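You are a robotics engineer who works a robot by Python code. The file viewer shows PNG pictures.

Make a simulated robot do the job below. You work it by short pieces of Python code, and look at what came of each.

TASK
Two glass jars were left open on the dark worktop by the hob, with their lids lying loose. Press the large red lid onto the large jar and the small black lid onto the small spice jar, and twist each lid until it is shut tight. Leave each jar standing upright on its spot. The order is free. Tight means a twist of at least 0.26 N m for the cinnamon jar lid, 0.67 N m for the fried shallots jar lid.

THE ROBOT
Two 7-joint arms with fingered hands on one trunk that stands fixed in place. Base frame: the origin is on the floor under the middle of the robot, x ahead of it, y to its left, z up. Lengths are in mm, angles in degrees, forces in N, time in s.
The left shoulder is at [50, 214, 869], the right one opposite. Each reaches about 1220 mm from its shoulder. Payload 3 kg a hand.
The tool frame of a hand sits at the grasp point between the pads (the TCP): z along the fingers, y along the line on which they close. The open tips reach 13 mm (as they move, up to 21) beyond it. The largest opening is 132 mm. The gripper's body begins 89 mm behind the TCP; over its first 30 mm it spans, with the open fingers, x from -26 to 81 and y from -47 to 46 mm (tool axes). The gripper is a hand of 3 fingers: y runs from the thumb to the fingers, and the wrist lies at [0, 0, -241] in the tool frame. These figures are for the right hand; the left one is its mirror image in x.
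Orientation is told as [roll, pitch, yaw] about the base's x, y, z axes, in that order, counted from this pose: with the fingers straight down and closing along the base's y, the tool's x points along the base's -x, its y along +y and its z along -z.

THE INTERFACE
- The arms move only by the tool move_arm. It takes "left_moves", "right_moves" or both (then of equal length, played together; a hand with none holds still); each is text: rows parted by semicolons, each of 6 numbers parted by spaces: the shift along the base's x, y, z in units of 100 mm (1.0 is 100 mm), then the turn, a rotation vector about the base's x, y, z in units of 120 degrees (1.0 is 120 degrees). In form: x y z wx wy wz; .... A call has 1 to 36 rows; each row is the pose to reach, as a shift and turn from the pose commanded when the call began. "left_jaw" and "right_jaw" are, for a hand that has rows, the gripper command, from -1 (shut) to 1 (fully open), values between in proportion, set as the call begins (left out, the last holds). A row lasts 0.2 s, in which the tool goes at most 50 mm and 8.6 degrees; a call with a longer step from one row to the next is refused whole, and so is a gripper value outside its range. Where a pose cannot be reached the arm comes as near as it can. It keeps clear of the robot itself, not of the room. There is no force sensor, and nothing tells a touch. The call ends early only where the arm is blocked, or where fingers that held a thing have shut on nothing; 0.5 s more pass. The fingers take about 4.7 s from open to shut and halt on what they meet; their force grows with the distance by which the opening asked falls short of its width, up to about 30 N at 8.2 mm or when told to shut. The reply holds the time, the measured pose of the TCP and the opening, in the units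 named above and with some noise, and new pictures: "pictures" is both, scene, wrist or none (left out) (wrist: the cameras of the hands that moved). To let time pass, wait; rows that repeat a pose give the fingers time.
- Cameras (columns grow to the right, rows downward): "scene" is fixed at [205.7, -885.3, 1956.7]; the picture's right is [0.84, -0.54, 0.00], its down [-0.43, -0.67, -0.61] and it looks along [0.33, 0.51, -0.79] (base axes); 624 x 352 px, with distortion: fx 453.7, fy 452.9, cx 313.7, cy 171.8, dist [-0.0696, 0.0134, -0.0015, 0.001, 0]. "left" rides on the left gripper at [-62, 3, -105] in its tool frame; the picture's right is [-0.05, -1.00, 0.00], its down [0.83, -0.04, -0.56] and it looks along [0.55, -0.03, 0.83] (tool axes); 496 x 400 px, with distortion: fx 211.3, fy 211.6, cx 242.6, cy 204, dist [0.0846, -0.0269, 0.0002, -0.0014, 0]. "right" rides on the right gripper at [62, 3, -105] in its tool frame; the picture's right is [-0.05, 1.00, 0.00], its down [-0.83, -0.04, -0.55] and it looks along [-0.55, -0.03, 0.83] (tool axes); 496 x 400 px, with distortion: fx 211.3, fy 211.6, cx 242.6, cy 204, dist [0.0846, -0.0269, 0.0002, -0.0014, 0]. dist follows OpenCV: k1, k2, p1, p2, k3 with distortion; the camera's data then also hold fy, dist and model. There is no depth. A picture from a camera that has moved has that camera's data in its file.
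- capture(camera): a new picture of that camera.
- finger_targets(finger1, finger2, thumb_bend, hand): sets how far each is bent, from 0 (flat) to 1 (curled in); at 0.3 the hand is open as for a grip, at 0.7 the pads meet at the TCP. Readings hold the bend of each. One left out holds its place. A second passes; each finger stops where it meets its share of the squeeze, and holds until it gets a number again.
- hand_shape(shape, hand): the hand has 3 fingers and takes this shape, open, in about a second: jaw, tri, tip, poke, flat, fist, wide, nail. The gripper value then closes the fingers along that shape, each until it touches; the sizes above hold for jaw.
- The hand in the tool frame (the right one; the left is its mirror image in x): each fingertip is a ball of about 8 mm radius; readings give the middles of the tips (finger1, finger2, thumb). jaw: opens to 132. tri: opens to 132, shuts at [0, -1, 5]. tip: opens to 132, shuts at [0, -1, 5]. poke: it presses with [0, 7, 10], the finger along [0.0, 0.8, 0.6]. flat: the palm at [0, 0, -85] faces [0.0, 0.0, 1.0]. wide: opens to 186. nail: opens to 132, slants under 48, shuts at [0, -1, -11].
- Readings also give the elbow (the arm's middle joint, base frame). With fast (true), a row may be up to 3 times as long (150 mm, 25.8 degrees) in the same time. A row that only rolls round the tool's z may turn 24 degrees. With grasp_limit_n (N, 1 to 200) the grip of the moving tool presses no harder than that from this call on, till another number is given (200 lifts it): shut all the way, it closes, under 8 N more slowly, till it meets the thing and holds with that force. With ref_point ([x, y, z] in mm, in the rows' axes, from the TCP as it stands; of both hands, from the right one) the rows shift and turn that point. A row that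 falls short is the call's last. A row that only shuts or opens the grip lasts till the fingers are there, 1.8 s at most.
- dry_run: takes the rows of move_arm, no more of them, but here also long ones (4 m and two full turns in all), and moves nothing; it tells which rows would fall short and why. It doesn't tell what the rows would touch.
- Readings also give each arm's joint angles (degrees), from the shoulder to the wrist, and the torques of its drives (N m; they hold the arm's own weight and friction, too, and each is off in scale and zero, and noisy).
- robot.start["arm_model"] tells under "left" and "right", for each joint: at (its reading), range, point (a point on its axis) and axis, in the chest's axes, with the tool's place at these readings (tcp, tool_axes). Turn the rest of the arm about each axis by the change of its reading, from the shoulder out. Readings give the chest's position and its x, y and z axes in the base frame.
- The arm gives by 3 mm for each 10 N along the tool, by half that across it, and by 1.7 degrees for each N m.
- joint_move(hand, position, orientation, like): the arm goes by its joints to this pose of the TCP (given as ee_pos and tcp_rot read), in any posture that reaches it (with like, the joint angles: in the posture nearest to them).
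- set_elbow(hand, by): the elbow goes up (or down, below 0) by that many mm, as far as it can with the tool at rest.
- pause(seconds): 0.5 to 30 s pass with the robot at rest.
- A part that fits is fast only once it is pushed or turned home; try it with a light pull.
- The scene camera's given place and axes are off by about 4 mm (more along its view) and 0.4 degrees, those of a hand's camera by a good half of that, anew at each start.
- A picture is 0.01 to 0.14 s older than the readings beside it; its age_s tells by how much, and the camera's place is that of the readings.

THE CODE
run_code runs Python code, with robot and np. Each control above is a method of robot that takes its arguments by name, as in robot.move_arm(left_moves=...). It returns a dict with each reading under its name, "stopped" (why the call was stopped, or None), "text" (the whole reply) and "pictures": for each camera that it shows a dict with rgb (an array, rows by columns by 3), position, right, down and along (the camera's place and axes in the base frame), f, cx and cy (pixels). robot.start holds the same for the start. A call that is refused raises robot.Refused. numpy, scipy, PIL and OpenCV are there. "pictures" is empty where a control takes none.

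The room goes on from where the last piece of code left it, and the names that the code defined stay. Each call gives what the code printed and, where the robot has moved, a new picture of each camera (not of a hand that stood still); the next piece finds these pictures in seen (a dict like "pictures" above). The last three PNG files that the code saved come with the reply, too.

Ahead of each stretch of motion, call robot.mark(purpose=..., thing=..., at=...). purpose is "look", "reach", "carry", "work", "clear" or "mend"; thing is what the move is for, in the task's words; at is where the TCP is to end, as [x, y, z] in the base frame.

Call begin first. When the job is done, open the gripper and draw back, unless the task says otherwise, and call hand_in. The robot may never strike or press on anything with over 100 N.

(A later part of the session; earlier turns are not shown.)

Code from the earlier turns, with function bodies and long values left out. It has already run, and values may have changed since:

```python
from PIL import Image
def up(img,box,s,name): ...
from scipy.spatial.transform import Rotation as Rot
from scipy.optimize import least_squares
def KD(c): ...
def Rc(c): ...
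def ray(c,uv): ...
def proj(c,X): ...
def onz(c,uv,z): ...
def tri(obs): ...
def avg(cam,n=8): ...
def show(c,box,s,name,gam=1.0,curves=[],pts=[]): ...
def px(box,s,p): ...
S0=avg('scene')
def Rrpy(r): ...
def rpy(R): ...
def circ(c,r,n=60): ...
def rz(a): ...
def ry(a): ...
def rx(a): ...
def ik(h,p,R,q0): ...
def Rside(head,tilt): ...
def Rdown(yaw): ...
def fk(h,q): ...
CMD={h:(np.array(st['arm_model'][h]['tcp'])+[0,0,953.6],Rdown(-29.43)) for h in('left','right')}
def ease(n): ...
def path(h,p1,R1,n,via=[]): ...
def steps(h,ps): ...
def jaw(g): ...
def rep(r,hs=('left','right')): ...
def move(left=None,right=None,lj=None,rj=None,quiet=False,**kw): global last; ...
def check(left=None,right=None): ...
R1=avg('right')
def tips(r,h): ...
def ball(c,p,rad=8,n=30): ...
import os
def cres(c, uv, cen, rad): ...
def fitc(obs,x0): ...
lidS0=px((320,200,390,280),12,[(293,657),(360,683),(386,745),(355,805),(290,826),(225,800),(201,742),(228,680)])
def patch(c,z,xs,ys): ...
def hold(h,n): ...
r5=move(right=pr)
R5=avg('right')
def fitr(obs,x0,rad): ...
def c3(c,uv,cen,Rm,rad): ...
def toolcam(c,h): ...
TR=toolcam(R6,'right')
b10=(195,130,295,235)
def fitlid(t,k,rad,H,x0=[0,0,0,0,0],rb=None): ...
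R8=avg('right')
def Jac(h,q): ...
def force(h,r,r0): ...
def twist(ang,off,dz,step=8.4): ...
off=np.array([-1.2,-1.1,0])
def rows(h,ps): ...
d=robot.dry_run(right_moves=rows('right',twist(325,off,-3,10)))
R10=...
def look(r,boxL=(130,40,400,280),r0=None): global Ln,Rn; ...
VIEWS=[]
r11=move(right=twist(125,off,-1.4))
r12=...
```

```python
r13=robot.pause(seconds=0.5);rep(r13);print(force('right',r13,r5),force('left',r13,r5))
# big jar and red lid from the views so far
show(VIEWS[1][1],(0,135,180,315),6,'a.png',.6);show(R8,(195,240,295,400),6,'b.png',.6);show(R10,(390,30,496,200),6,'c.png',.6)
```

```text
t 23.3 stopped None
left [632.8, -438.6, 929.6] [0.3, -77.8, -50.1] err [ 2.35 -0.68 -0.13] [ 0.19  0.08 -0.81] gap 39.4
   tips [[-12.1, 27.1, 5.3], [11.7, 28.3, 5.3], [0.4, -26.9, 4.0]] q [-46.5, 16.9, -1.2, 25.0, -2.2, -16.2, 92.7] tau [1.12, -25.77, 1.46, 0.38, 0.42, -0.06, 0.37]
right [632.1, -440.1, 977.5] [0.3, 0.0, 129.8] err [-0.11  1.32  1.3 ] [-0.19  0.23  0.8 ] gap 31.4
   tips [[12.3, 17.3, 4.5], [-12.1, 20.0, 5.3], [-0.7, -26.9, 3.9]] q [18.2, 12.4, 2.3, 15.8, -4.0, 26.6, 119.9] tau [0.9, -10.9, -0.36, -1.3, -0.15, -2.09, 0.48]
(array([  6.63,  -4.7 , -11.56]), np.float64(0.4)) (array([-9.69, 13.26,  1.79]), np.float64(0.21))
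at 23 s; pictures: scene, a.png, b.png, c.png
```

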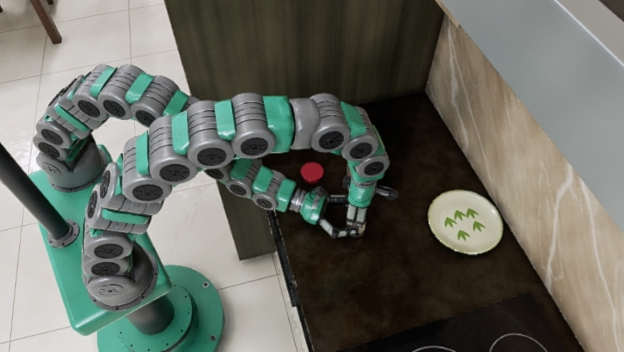

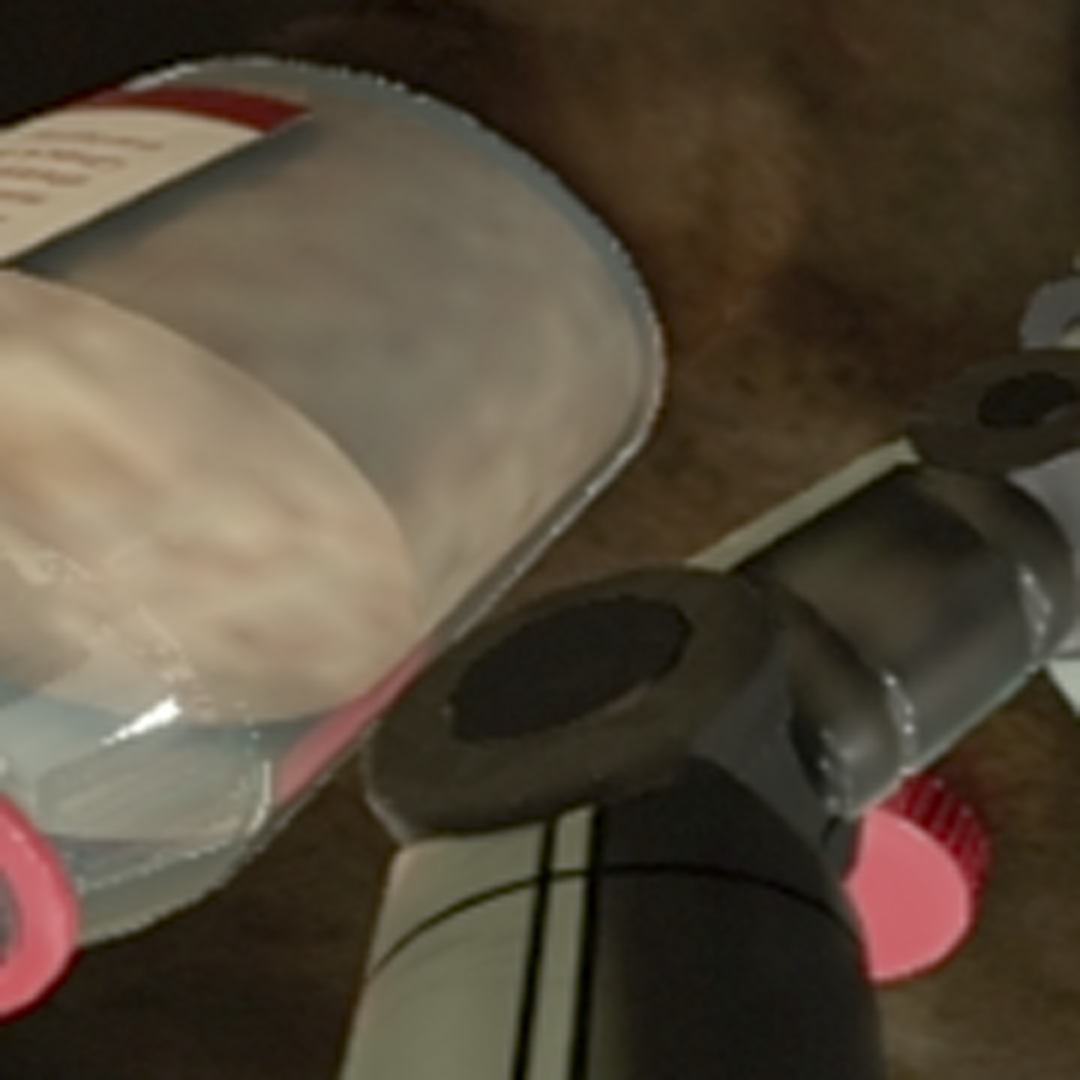

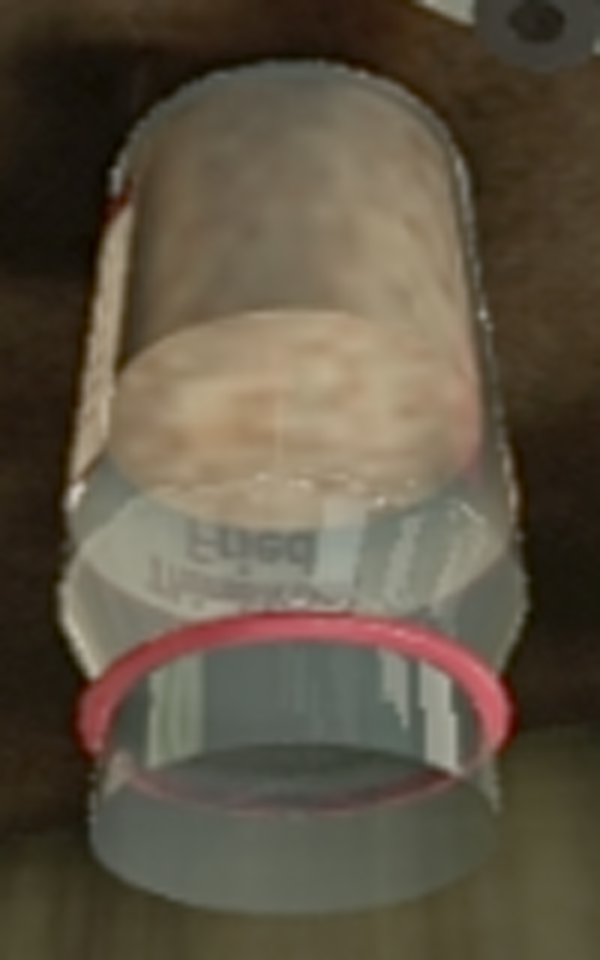

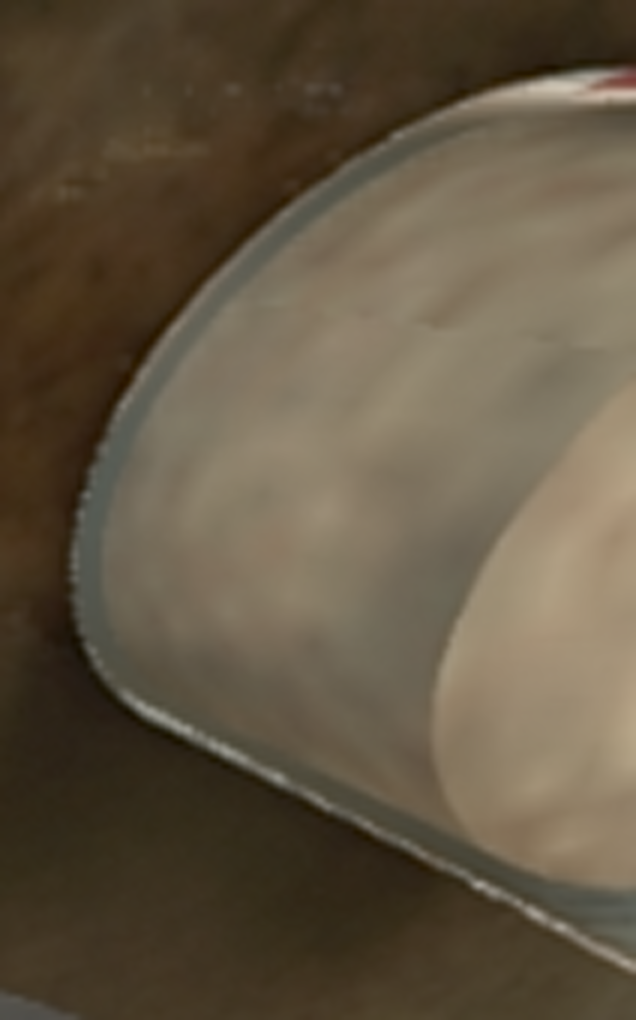

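```python
R12=VIEWS[1][1]
bA=(0,135,180,315);bB=(195,240,295,400);bC=(390,30,496,200);bD=(190,225,300,370)
bot12=px(bA,6,[(260,55),(350,68),(440,103),(540,175),(620,260),(662,350)])
bot8=px(bB,6,[(125,155),(180,95),(240,68),(300,58),(370,75),(430,120),(460,170)])
bot10=px(bC,6,[(500,85),(390,135),(280,210),(170,325),(105,440),(72,570),(85,650)])
bot5=px(bD,7,[(195,170),(250,105),(310,78),(375,68),(450,85),(520,135),(555,190)])
print('bot',fitc([(R12,bot12),(R8,bot8),(R10,bot10),(R5,bot5)],[750,-300,890,40]))
top8=px(bB,6,[(90,825),(115,865),(190,900),(295,913),(400,900),(470,865),(498,825)])
top5=px(bD,7,[(158,835),(185,885),(260,928),(375,945),(490,927),(565,880),(592,830)])
print('top',fitc([(R8,top8),(R5,top5)],[750,-300,1005,30]))
rg8=px(bB,6,[(85,695),(140,650),(220,620),(300,612),(390,622),(460,652),(505,690)])
rg5=px(bD,7,[(152,715),(200,660),(290,615),(380,603),(470,615),(550,655),(600,705)])
print('ring',fitc([(R8,rg8),(R5,rg5)],[750,-300,990,33]))
rl12=px(bA,6,[(875,808),(925,840),(962,885),(970,915),(950,955),(890,981)])
rlS=px((290,135,390,200),11,[(243,292),(335,322),(377,400),(335,475),(243,502),(150,472),(110,400),(150,322)])
rl1=px((140,140,370,380),4,[(672,716),(700,703),(740,701),(780,712),(803,735)])
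print('red',fitc([(R12,rl12),(R1,rl1)],[640,-210,905,32]),fitc([(R12,rl12),(R1,rl1),(S0,rlS)],[640,-210,905,32]))
print('scene offset',onz(S0,lidS0.mean(0),902.5)-[549.8,-503,902.5],onz(S0,rlS.mean(0),907))
```

```text
bot (array([ 743.36, -311.48,  895.88,   38.61]), np.float64(0.6284473946163714))
top (array([ 739.66, -314.43, 1011.22,   29.14]), np.float64(0.5085043314826972))
ring (array([ 738.9 , -314.78,  998.31,   32.35]), np.float64(0.5026273356572837))
red (array([ 635.86, -218.26,  904.55,   32.22]), np.float64(0.4382323767766717)) (array([ 640.3 , -207.33,  900.82,   37.35]), np.float64(1.5575829678255733))
scene offset [ 1.95 11.7   0.  ] [ 638.69 -203.81  907.  ]
at 23 s; pictures: none, as the robot has not moved
```

```python
from scipy.interpolate import PchipInterpolator as PC
def keyed(h,keys,n):
    p0,R0=CMD[h]
    t=[0]+[k[0] for k in keys];P=np.array([p0]+[k[1] for k in keys],float);V=np.array([[0,0,0]]+[k[2] for k in keys],float)
    f=PC(t,P);g=PC(t,V)
    return [(f(i),Rot.from_rotvec(g(i),degrees=True).as_matrix()@R0) for i in range(1,n+1)]
p,R=CMD['right'];print(p,rpy(R))
w=lambda i:[0,0,299*i/36]
pr=keyed('right',[(1,p+[0,0,9],w(1)),(4,p+[0,0,55],w(4)),(9,[633,-425,1072],w(9)),(18,[636,-320,1080],w(18)),(27,[636,-226,1060],w(27)),(31,[636,-217,1015],w(31)),(35,[636,-217,964],w(35)),(36,[636,-217,960],w(36))],36)
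check(None,pr)
```

```text
[ 632.21 -441.42  976.2 ] [  0.   0. 129.]
R steps (np.float64(17.30358608118422), np.float64(8.305555555555612))
every row is in reach
right fingertips at the last pose, as now bent (base frame): [[615.0, -221.0, 956.0], [622.0, -198.0, 955.0], [660.0, -227.0, 957.0]]
arm-arm, all, panel [(196, 58, 203), (207, 73, 203), (221, 90, 203), (223, 104, 203), (223, 115, 203), (223, 126, 203), (223, 135, 203), (222, 139, 203), (222, 142, 203), (221, 142, 203), (220, 142, 203), (218, 142, 203), (216, 143, 203), (214, 145, 203), (211, 149, 203), (209, 150, 203), (207, 151, 203), (205, 153, 203), (203, 155, 203), (201, 158, 203), (199, 161, 203), (197, 164, 203), (195, 166, 203), (193, 167, 203), (192, 168, 203), (191, 169, 203), (190, 169, 203), (189, 167, 203), (188, 163, 203), (187, 158, 203), (185, 154, 203), (184, 150, 203), (182, 147, 203), (180, 146, 203), (179, 146, 203), (178, 146, 203)]
[-46.5, 16.9, -1.2, 25.1, -2.1, -16.2, 92.6] [   0.88   10.53   -0.49   19.26    0.89   23.79 -158.65]
at 23 s; pictures: scene
```

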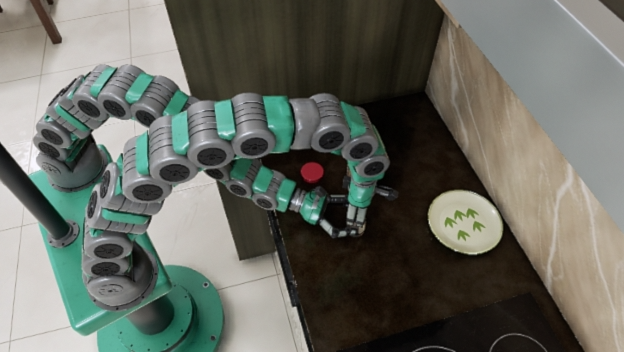

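```python
robot.mark(purpose='clear',thing='small black lid',at=[632,-441,976])
r=move(right=hold('right',1),rj=jaw(50))
if r['right_finger_gap']>44:
    robot.mark(purpose='reach',thing='large red lid',at=[636,-217,905])
    r14=move(hold('left',36),pr,lj=jaw(108),rj=jaw(82));C14=dict(CMD)
    R14=avg('right');L14=avg('left');show(R14,(175,95,295,215),8,'a.png',.7);show(L14,(130,40,400,280),4,'b.png',.6)
```

```text
t 24.8 stopped None
left [632.6, -437.7, 930.4] [0.1, -77.8, -49.1] err [2.15 0.22 0.67] [ 0.16  0.12 -0.  ] gap 39.4
   tips [[-12.1, 26.3, 5.1], [11.7, 28.3, 5.3], [0.4, -26.9, 4.0]] q [-46.9, 16.8, -1.2, 25.1, -0.9, -16.3, 92.0] tau [-0.97, -24.11, -0.24, -1.41, -0.14, 0.0, 0.18]
right [632.3, -440.4, 977.6] [0.1, 0.1, 129.1] err [0.09 1.02 1.4 ] [-0.14  0.01  0.1 ] gap 50.1
   tips [[12.5, 31.8, 5.1], [-11.5, 32.3, 4.6], [-1.0, -33.7, 4.4]] q [18.3, 12.4, 2.3, 15.9, -3.9, 26.5, 120.6] tau [-0.36, -17.07, -1.64, -2.43, 0.25, -0.15, 0.06]
t 32.6 stopped None
left [632.5, -437.7, 930.3] [-0.1, -77.9, -48.9] err [2.05 0.22 0.57] [0.06 0.08 0.  ] gap 107.1
   tips [[-11.4, 62.4, 4.5], [12.2, 61.6, 4.8], [0.1, -62.7, 3.5]] q [-46.9, 16.8, -1.2, 25.1, -0.9, -16.3, 92.0] tau [-0.11, -26.27, 0.36, -4.28, 0.08, -0.66, 0.05]
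right [636.9, -217.6, 960.1] [0.1, 0.3, 68.1] err [ 0.9 -0.6  0.1] [-0.24  0.2   0.1 ] gap 79.5
   tips [[11.5, 48.0, 4.3], [-12.7, 49.3, 4.9], [-0.4, -50.5, 4.4]] q [-15.6, 10.1, 13.4, 18.4, -23.9, 25.0, -150.1] tau [-0.53, -15.38, -5.23, -2.28, 0.2, -0.15, 0.09]
at 33 s; pictures: scene, right, left, a.png, b.png
```

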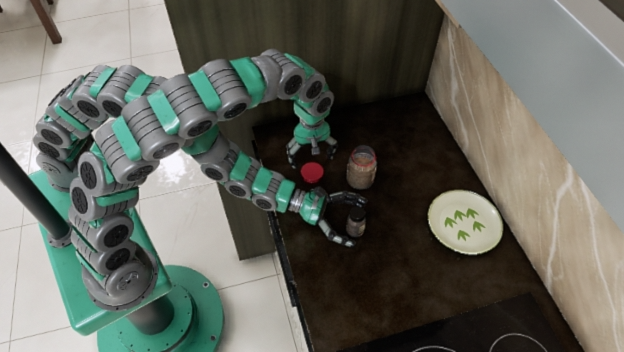

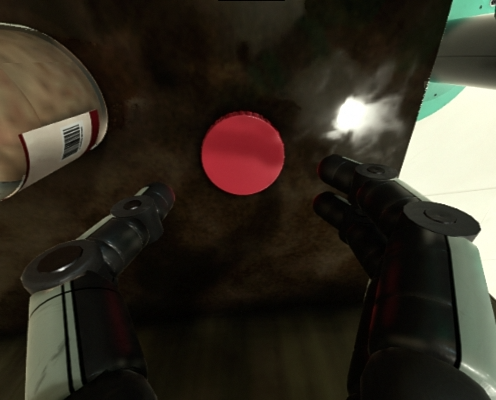

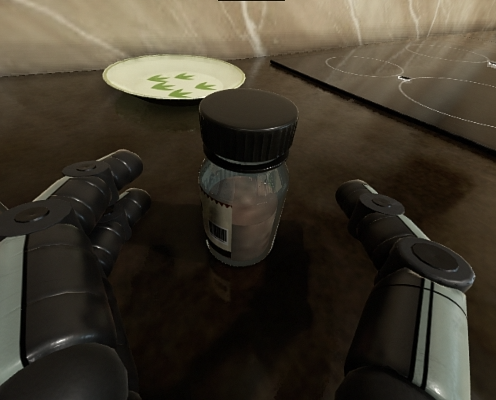

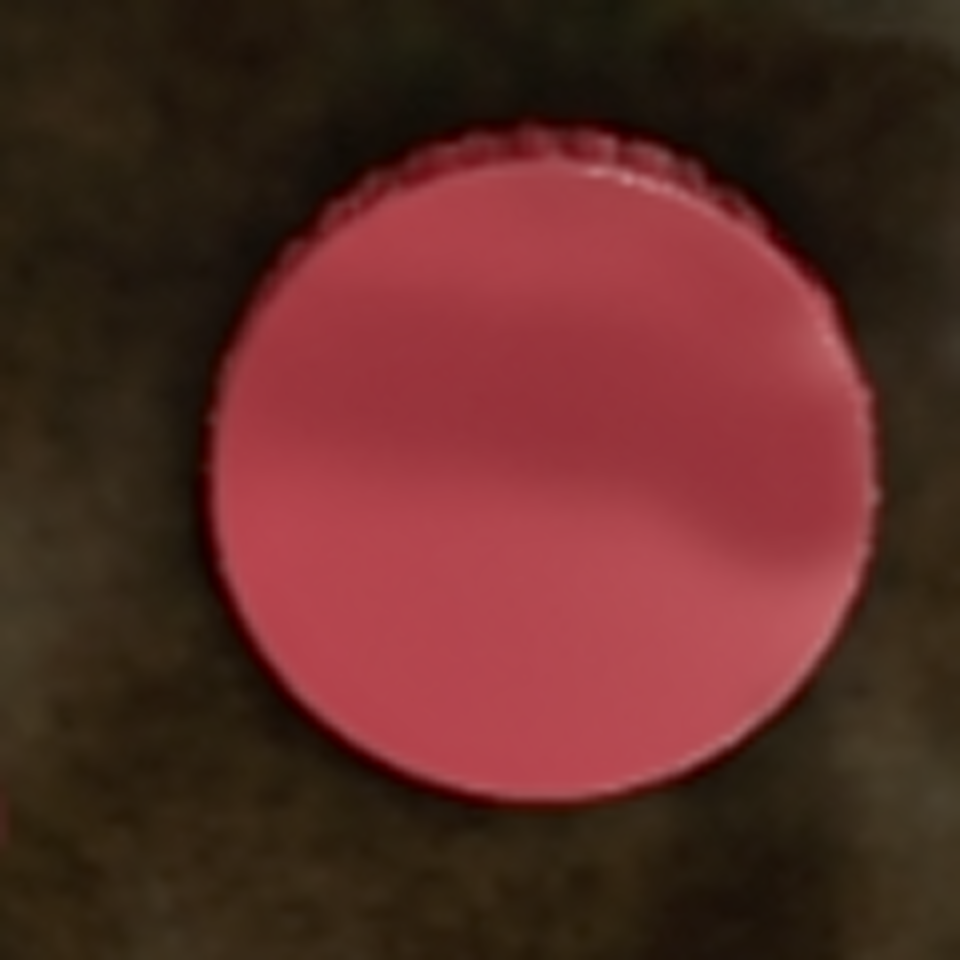

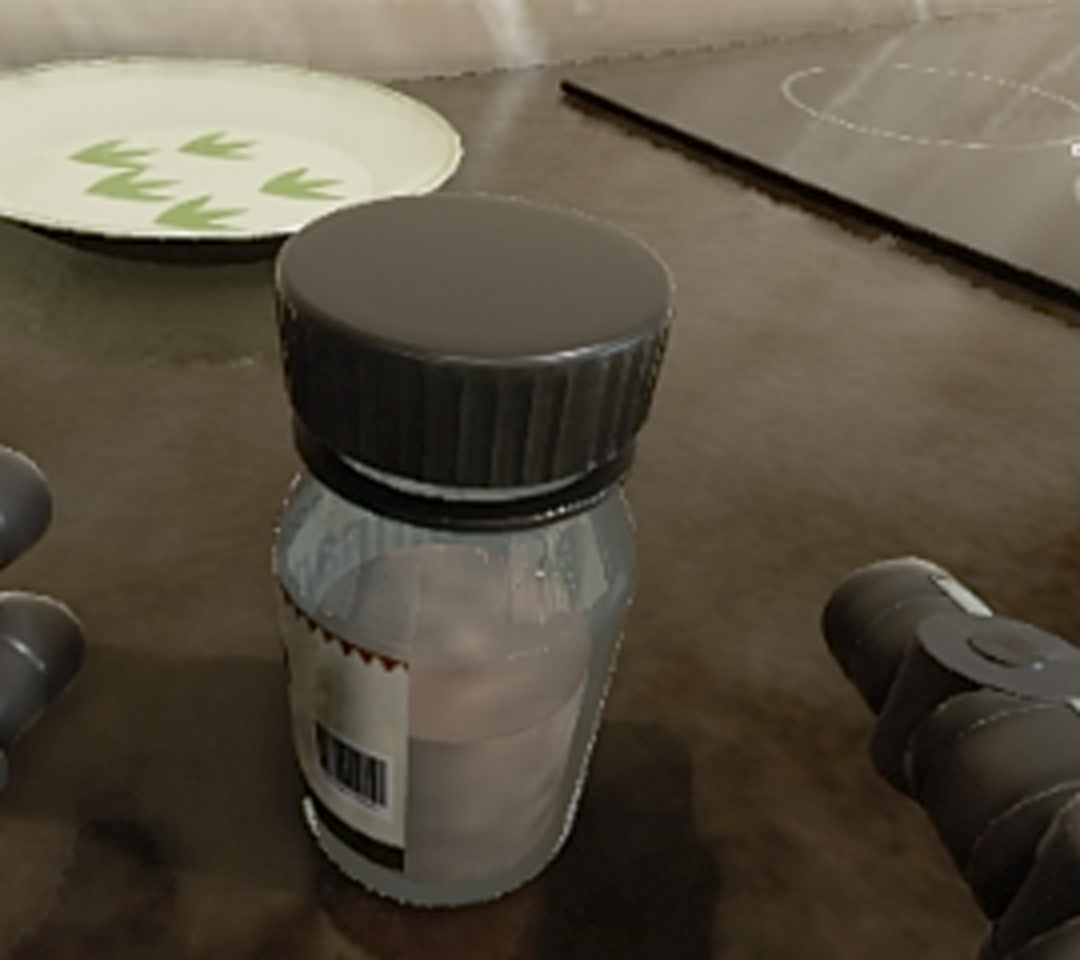

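```python
from scipy.ndimage import map_coordinates
def snap(c,cen,rad,angs,w=3,chan=None,Rm=np.eye(3),sign=0):
    a=np.radians(angs);f=lambda a:proj(c,np.array(cen)+np.c_[rad*np.cos(a),rad*np.sin(a),0*a]@Rm.T)
    p=f(a);t=f(a+1e-3)-p;t/=np.linalg.norm(t,axis=1)[:,None];n=np.c_[t[:,1],-t[:,0]]
    n*=np.sign(((p-proj(c,np.array(cen,float)))*n).sum(1))[:,None]
    g=c['rgb']@(np.array([.3,.59,.11]) if chan is None else np.array(chan));s=np.arange(-w,w+.01,.1);out=[]
    for P_,N,T_ in zip(p,n,t):
        v=np.mean([map_coordinates(g,[P_[1]+s*N[1]+k*T_[1],P_[0]+s*N[0]+k*T_[0]],order=3) for k in(-1,0,1)],0)
        d=np.gradient(v);d=np.abs(d) if sign==0 else d*sign;out.append(P_+N*s[np.argmax(d)])
    return np.array(out)
bE=(175,95,295,215)
rl14=px(bE,8,[(545,158),(420,183),(310,250),(235,360),(211,480),(250,620),(370,752),(545,802),(720,750),(840,620),(876,480),(850,360),(780,255),(670,185)])
x,e=fitc([(R12,rl12),(R1,rl1),(R14,rl14)],[640,-210,905,32]);print(x,e)
rl14=snap(R14,x[:3],x[3],np.arange(-50,190,15),sign=-1)
x,e=fitc([(R12,rl12),(R1,rl1),(R14,rl14)],[640,-210,905,32]);print(x,e)
kb=px(bE,8,[(540,126),(430,145),(660,147),(345,200),(745,205)])
print('bottom',least_squares(lambda z:cres(R14,kb,[x[0],x[1],z[0]],x[3]+.3),[891]).x)
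p,R=CMD['right'];print(R.T@(R14['position']-p))
bot14=snap(R14,(746,-308,890.5),40,np.arange(95,215,10),w=4,sign=-1)
obs=[(R12,bot12),(R8,bot8),(R10,bot10),(R5,bot5),(R14,bot14)]
print('bot',fitc(obs,[750,-300,890,40]))
show(R14,(0,10,300,215),4,'a.png',.6,pts=list(rl14)+list(bot14))
check(None,path('right',(x[0],x[1],904),None,6))
```

```text
[ 637.07 -216.88  904.     33.08] 0.3645343995512367
[ 636.89 -217.41  904.4    33.19] 0.35722822366028695
bottom [895.44]
[  63.51    1.84 -106.3 ]
bot (array([ 746.41, -308.31,  892.83,   39.99]), np.float64(1.5878417072251652))
R steps (np.float64(13.4835504099032), np.float64(0.0))
every row is in reach
right fingertips at the last pose, as now bent (base frame): [[588.0, -211.0, 899.0], [596.0, -188.0, 899.0], [683.0, -236.0, 900.0]]
arm-arm, all, panel [(183, 149, 205), (177, 151, 205), (170, 150, 205), (164, 149, 205), (160, 149, 205), (159, 149, 205)]
[-46.9, 16.8, -1.2, 25.1, -0.9, -16.3, 92.0] [ -15.03   10.93   14.42   19.96  -26.29   22.07 -148.31]
at 33 s; pictures: scene, a.png
```

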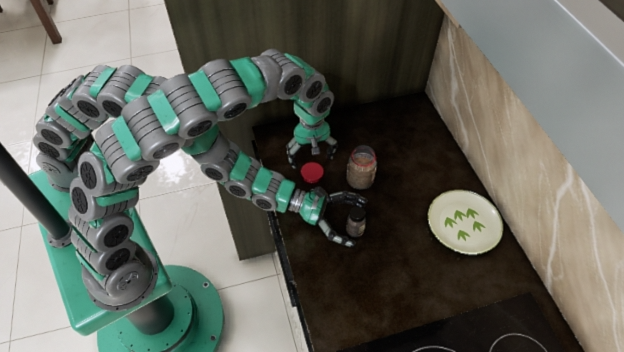

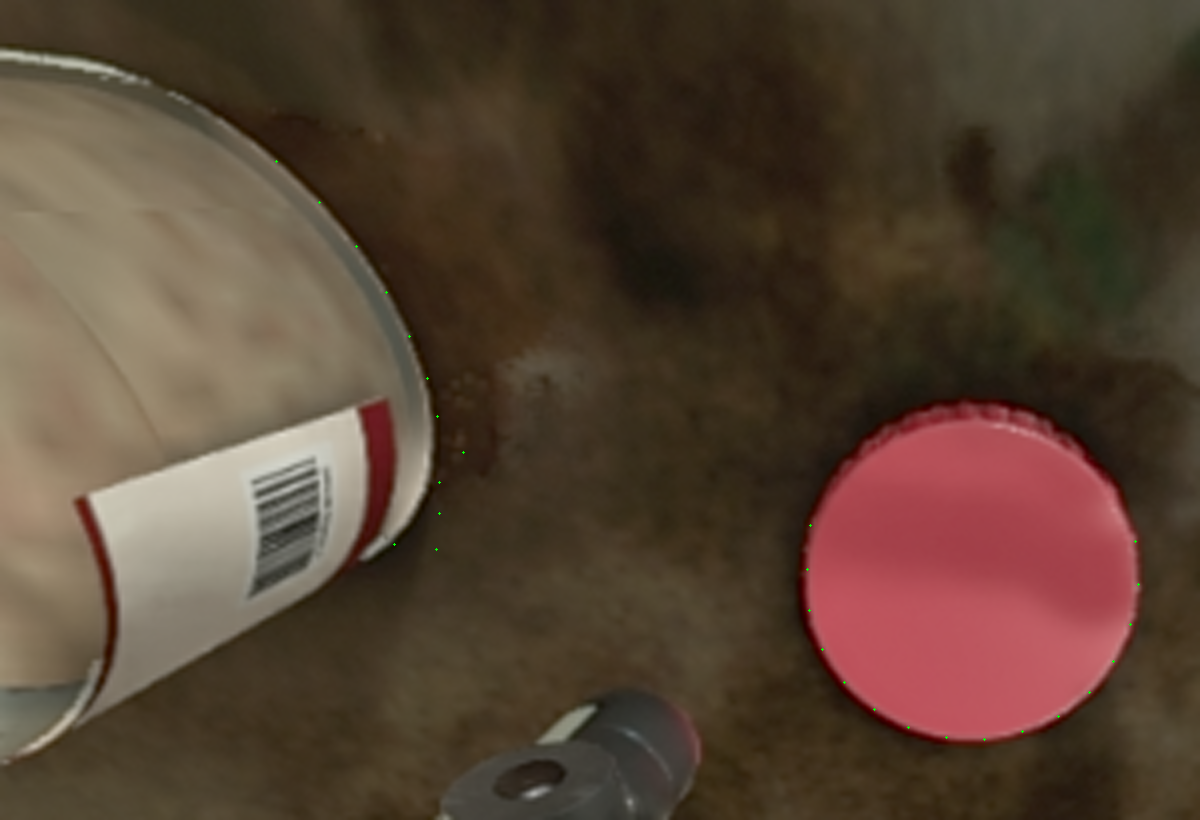

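```python
robot.mark(purpose='reach',thing='large red lid',at=[636.3,-217,905])
r15=move(right=path('right',(636.3,-217,905),None,6));C15=dict(CMD)
R15=avg('right');bF=(150,105,350,265)
x=np.array([637,-217.3,904.2,33.1])
rl15=snap(R15,x[:3],x[3],np.arange(-10,150,10),sign=-1)
print(fitc([(R12,rl12),(R1,rl1),(R14,rl14),(R15,rl15)],x),fitc([(R14,rl14),(R15,rl15)],x))
for rad in(32.5,33,33.5):print(rad,least_squares(lambda x:c3(TR,rl15,x,np.eye(3),rad),[0,0,0]).x)
show(R15,bF,6,'a.png',.6,pts=list(rl15))
```

```text
t 34.1 stopped None
left [632.5, -437.7, 930.3] [-0.1, -77.9, -48.9] err [2.05 0.22 0.57] [0.06 0.08 0.  ] gap 107.1
   tips [[-11.4, 62.4, 4.5], [12.2, 61.6, 4.8], [0.1, -62.7, 3.5]] q [-46.9, 16.8, -1.2, 25.1, -0.9, -16.3, 92.0] tau [0.12, -26.39, 0.28, -4.13, -0.01, -0.63, 0.14]
right [636.3, -216.4, 905.5] [0.1, 0.2, 68.1] err [0.  0.6 0.5] [-0.15  0.17  0.1 ] gap 79.6
   tips [[11.5, 48.0, 4.3], [-12.7, 49.3, 4.9], [-0.4, -50.5, 4.4]] q [-14.2, 11.0, 13.5, 20.0, -24.8, 22.1, -148.8] tau [0.0, -15.7, -4.97, -2.41, 0.19, 0.03, 0.11]
(array([ 637.03, -217.24,  904.27,   33.15]), np.float64(0.34285013857115787)) (array([ 637.07, -217.19,  904.33,   33.07]), np.float64(0.279175956223053))
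32.5 [-0.88 -0.26 -0.1 ]
33 [-1.85 -0.31  1.52]
33.5 [-2.82 -0.36  3.13]
at 34 s; pictures: scene, right, a.png
```

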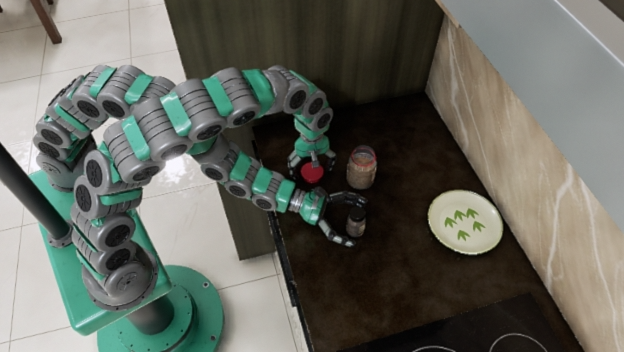

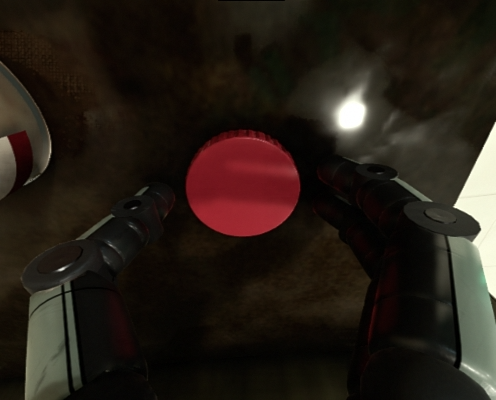

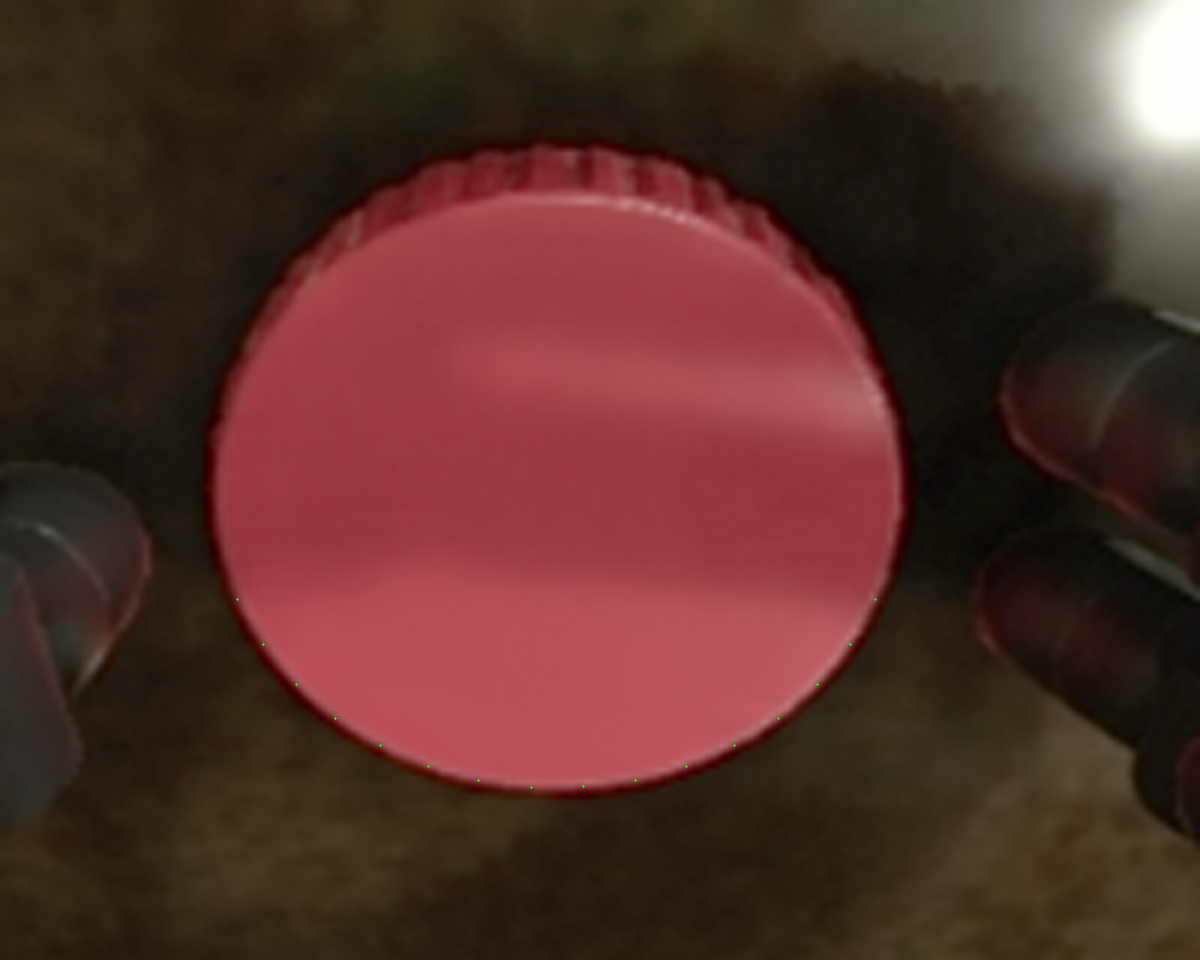

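```python
p,R=CMD['right']
r16=move(right=[(p+[0,0,-1.2],R)]*5,rj=-1)
R16=avg('right');show(R16,bF,6,'a.png',.6)
```

```text
t 35.6 stopped None
left [632.5, -437.7, 930.3] [-0.1, -77.9, -48.9] err [2.05 0.22 0.57] [0.06 0.08 0.  ] gap 107.1
   tips [[-11.4, 62.4, 4.5], [12.2, 61.6, 4.8], [0.1, -62.7, 3.5]] q [-46.9, 16.8, -1.2, 25.1, -0.9, -16.3, 92.0] tau [0.17, -26.75, 0.17, -4.32, 0.02, -0.6, 0.11]
right [635.6, -216.5, 904.9] [0.1, 0.2, 68.1] err [-0.7  0.5  1.1] [-0.15  0.17  0.1 ] gap 57.1
   tips [[12.1, 36.9, 4.9], [-11.7, 38.2, 5.3], [0.6, -36.8, 3.8]] q [-14.2, 11.0, 13.5, 20.0, -24.8, 22.0, -148.8] tau [-0.48, -16.02, -4.83, -1.87, 0.26, -0.18, 0.04]
at 36 s; pictures: scene, right, a.png
```

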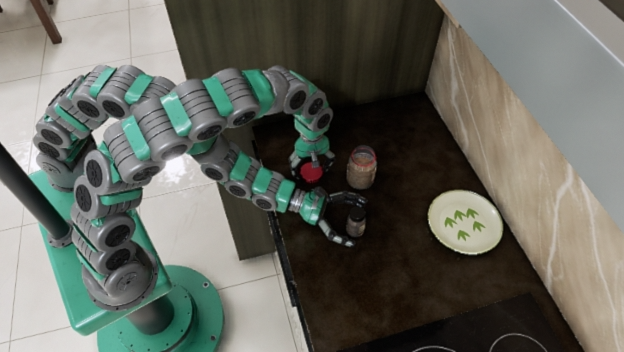

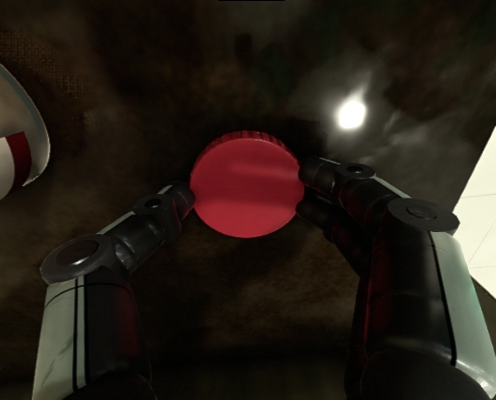

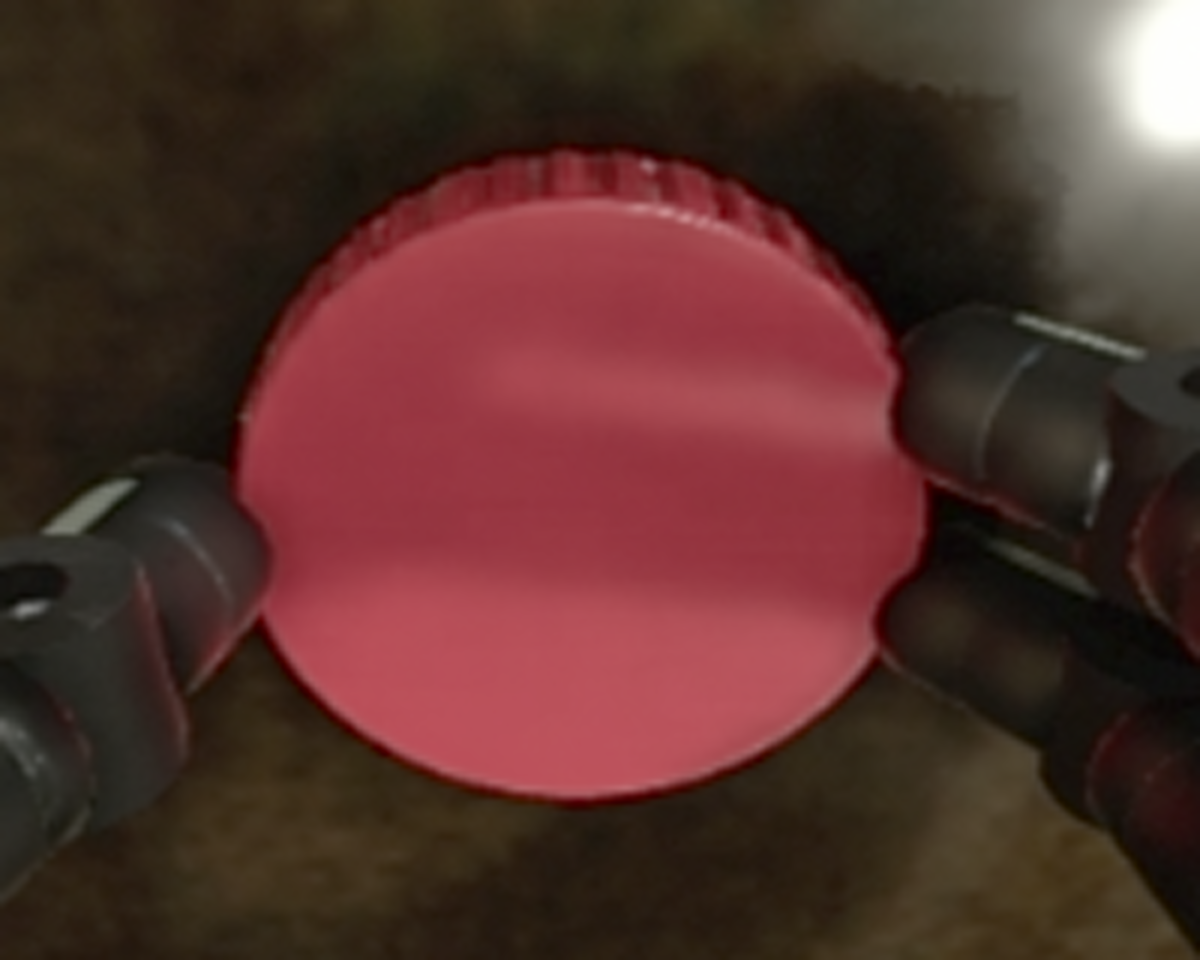

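```python
BJ=np.array([745,-309.5]);RB=Rside(-37,12)
p,R=CMD['left'];pre=np.r_[BJ,938]-RB[:,2]*85
z3=[0,0,0]
pl=keyed('left',[(1,p-R[:,2]*5,z3),(3,p-R[:,2]*32,z3),(6,p-R[:,2]*72,[0,0,.5]),(9,[590,-340,950],[0,0,3]),(12,[618,-295,955],[0,0,8]),(15,[660,-263,956],[0,0,11.5]),(16,pre+[-5,-.5,0],[0,0,12]),(17,pre,[0,0,12])],17)
p,R=CMD['right']
pr=keyed('right',[(1,p+[0,0,8],z3),(3,p+[0,0,60],z3),(5,p+[1,-1,120],z3),(7,[660,-237,1055],z3),(10,[716,-285,1057],z3),(12,[740,-305,1048],z3),(14,[745,-309.5,1040],z3),(17,[745,-309.5,1040],z3)],17)
check(pl,pr)
def handpts(h,p,R,gap):
    s=1 if h=='right' else -1;y=gap/2+8;k=54+.12*gap;L=[]
    for x,sg in((12,1),(-12,1),(0,-1)):
        L+=[(x,sg*y,5,9),(x,sg*(y+k)/2+sg*3,-18,12),(x,sg*k,-45,14),(x,sg*45,-65,13)]
    L+=[(0,20,-110,28),(0,-20,-110,28),(s*72,3,-115,19),(s*45,0,-120,12),(0,0,-160,36),(0,0,-200,42),(0,0,-241,52)]
    L=np.array(L,float);return p+L[:,:3]@R.T,L[:,3]
def clear(pl,pr,gl,gr):
    for (a,A),(b,B) in zip(pl,pr):
        X,rx_=handpts('left',a,A,gl);Y,ry_=handpts('right',b,B,gr)
        f=lambda X,r,c,rad,top:int(np.min(np.hypot(np.maximum(np.linalg.norm(X[:,:2]-c,axis=1)-rad,0),np.maximum(X[:,2]-top,0))-r))
        print(a.round(),b.round(),'hands',int((np.linalg.norm(X[:,None]-Y[None],axis=2)-rx_[:,None]-ry_[None]).min()),'L small',f(X,rx_,[631,-437],24,978),'L big',f(X,rx_,BJ,40,1010),'R big',f(Y,ry_,BJ,40,1010))
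clear(pl,pr,107,57)
```

```text
L steps (np.float64(18.75876578843197), np.float64(1.8554829339143086))
R steps (np.float64(31.834855298736482), np.float64(0.0))
every row is in reach
left fingertips at the last pose, as now bent (base frame): [[722.0, -214.0, 967.0], [718.0, -211.0, 943.0], [644.0, -312.0, 955.0]]
right fingertips at the last pose, as now bent (base frame): [[706.0, -307.0, 1035.0], [714.0, -284.0, 1035.0], [779.0, -323.0, 1036.0]]
arm-arm, all, panel [(163, 150, 206), (174, 153, 206), (185, 149, 206), (186, 154, 207), (185, 164, 208), (179, 173, 207), (173, 173, 202), (167, 167, 197), (162, 162, 192), (163, 163, 186), (169, 159, 178), (177, 153, 170), (184, 145, 160), (192, 136, 150), (199, 128, 142), (205, 121, 135), (207, 118, 133)]
[-36.81  12.81  -0.38  30.7    0.18 -19.75  90.55] [  -5.31   17.93    7.82    4.12   -9.66   36.15 -168.51]
[ 627. -434.  931.] [ 636. -217.  912.] hands 48 L small 27 L big 51 R big 33
[ 620. -425.  933.] [ 636. -217.  934.] hands 47 L small 28 L big 51 R big 33
[ 610. -414.  936.] [ 636. -217.  964.] hands 56 L small 31 L big 54 R big 33
[ 599. -405.  939.] [ 637. -217.  996.] hands 73 L small 36 L big 60 R big 41
[ 589. -395.  942.] [ 637. -218. 1024.] hands 83 L small 44 L big 67 R big 50
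[ 584. -385.  945.] [ 645. -225. 1044.] hands 88 L small 54 L big 67 R big 54
[ 585. -371.  947.] [ 660. -237. 1055.] hands 80 L small 57 L big 63 R big 46
[ 587. -356.  948.] [ 677. -252. 1056.] hands 69 L small 59 L big 59 R big 34
[ 590. -340.  950.] [ 698. -270. 1057.] hands 72 L small 63 L big 56 R big 32
[ 596. -324.  952.] [ 716. -285. 1057.] hands 76 L small 66 L big 54 R big 33
[ 606. -309.  954.] [ 731. -297. 1054.] hands 78 L small 68 L big 51 R big 29
[ 618. -295.  955.] [ 740. -305. 1048.] hands 76 L small 71 L big 49 R big 24
[ 631. -282.  956.] [ 744. -308. 1043.] hands 74 L small 77 L big 49 R big 18
[ 645. -270.  956.] [ 745. -310. 1040.] hands 75 L small 84 L big 50 R big 16
[ 660. -263.  956.] [ 745. -310. 1040.] hands 77 L small 89 L big 50 R big 16
[ 674. -260.  956.] [ 745. -310. 1040.] hands 79 L small 92 L big 49 R big 16
[ 679. -259.  956.] [ 745. -310. 1040.] hands 80 L small 93 L big 48 R big 16
at 36 s; pictures: scene
```

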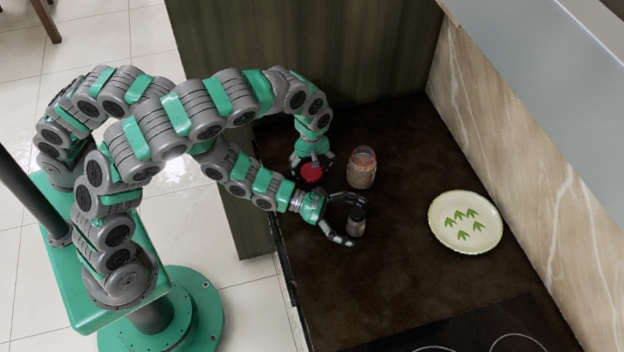

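```python
pr=[(a,rz(-4*min(1,(i+1)/13))@A) for i,(a,A) in enumerate(pr)]
robot.mark(purpose='carry',thing='large red lid',at=[745,-309.5,1014])
r17=move(pl,pr);C17=dict(CMD)
R17=avg('right');L17=avg('left');bG=(160,80,340,250);bH=(170,0,330,230)
show(R17,bG,6,'a.png',.6);show(L17,bH,5,'b.png',.6)
```

```text
t 39.3 stopped None
left [680.3, -257.9, 956.3] [-1.0, -77.9, -36.3] err [1.7  1.56 0.63] [-0.11  0.2  -0.28] gap 107.1
   tips [[-11.4, 62.4, 4.5], [12.2, 61.6, 4.8], [0.1, -62.7, 3.5]] q [-36.7, 12.8, 0.2, 30.7, -0.7, -19.7, 90.2] tau [-0.54, -23.89, -0.26, -3.74, -0.11, -0.62, 0.12]
right [746.6, -309.2, 1040.6] [0.1, -0.2, 64.0] err [1.6 0.3 0.6] [0.22 0.   0.  ] gap 57.0
   tips [[12.1, 36.9, 4.9], [-11.7, 38.2, 5.3], [0.6, -36.8, 3.8]] q [-4.6, 18.0, 7.4, 4.1, -9.0, 36.2, -164.3] tau [-0.56, -19.88, -3.23, -2.58, 0.33, -0.17, 0.05]
at 39 s; pictures: scene, right, left, a.png, b.png
```

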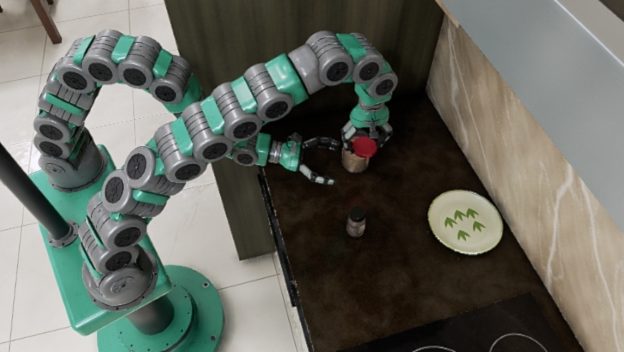

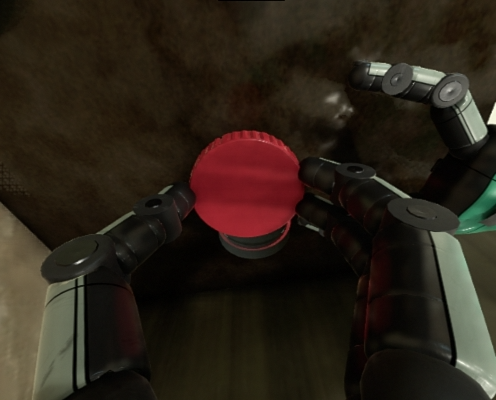

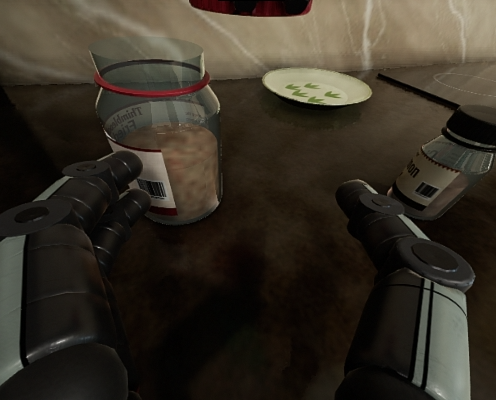

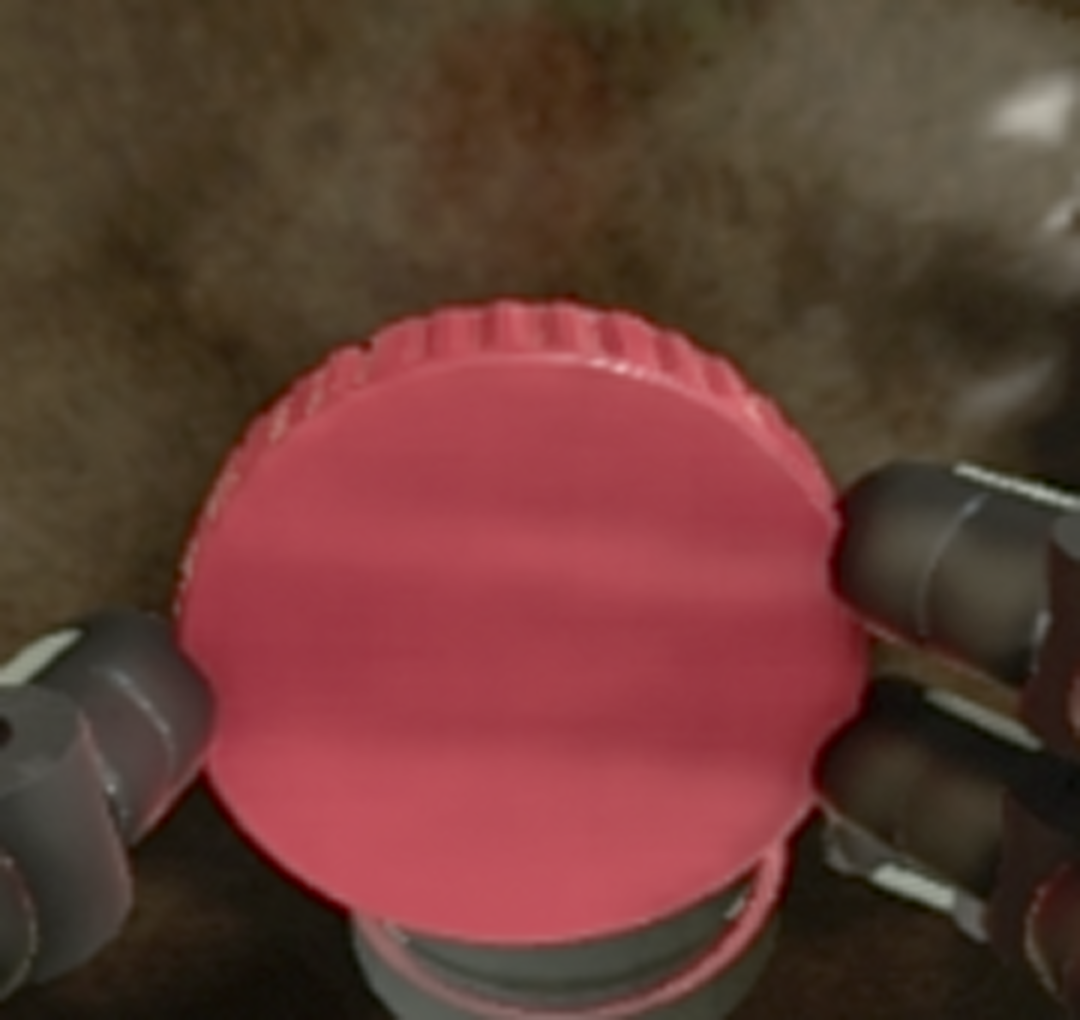

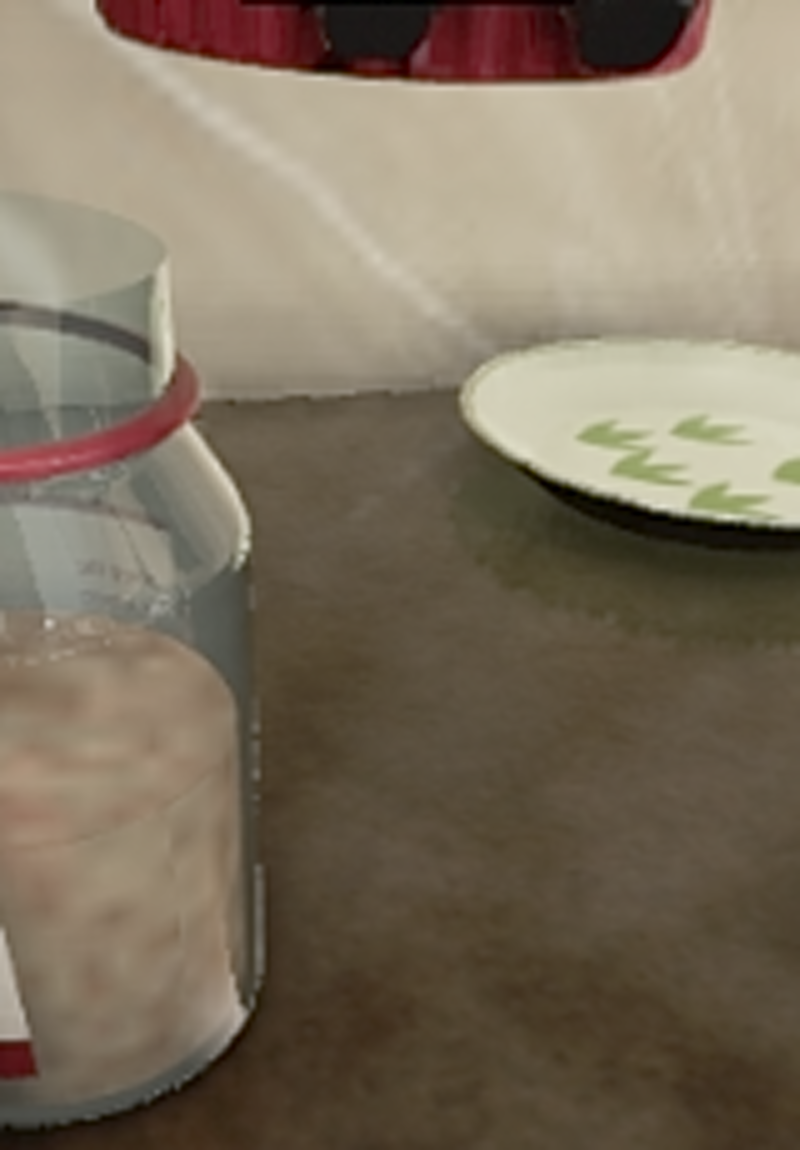

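```python
S17=avg('scene')
show(S0,(290,110,410,250),5,'t1.png',.6);show(S17,(290,110,410,250),5,'t2.png',.6,curves=[circ((747,-296,900),38)])
im=np.hstack([np.array(Image.open('t1.png')),np.array(Image.open('t2.png'))]);os.remove('t1.png');os.remove('t2.png')
bH=(75,20,245,235);show(L17,bH,5,'b.png',.6);show(R17,(200,210,310,275),9,'c.png',.6)
Image.fromarray(im).save('a.png')
print(r17['text'])
```

```text
time_s: 39.3
left_ee_pos: [680.3, -257.9, 956.3]
left_tcp_rot: [-1.0, -77.9, -36.3]
left_finger_gap: 107.1
left_shape: jaw
left_bend: [0.37, 0.37, 0.38]
left_fingertips: [[-11.4, 62.4, 4.5], [12.2, 61.6, 4.8], [0.1, -62.7, 3.5]]
left_joint angles: [-36.7, 12.8, 0.2, 30.7, -0.7, -19.7, 90.2]
left_joint torques: [-0.54, -23.89, -0.26, -3.74, -0.11, -0.62, 0.12]
left_elbow: [366.1, -21.0, 1239.4]
right_ee_pos: [746.6, -309.2, 1040.6]
right_tcp_rot: [0.1, -0.2, 64.0]
right_finger_gap: 57.0
right_shape: jaw
right_bend: [0.53, 0.52, 0.53]
right_fingertips: [[12.1, 36.9, 4.9], [-11.7, 38.2, 5.3], [0.6, -36.8, 3.8]]
right_joint angles: [-4.6, 18.0, 7.4, 4.1, -9.0, 36.2, -164.3]
right_joint torques: [-0.56, -19.88, -3.23, -2.58, 0.33, -0.17, 0.05]
right_elbow: [499.2, -262.9, 1323.7]
left joints allow a turn about the tool's z of: [310.0, -130.0]
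right joints allow a turn about the tool's z of: [340.0, -10.0]
chest position: [-0.1, -0.2, 953.5]
chest axes: [[1.0, 0.0, 0.0], [0.0, 1.0, 0.0], [0.0, 0.0, 1.0]]
at 39 s; pictures: b.png, c.png, a.png
```

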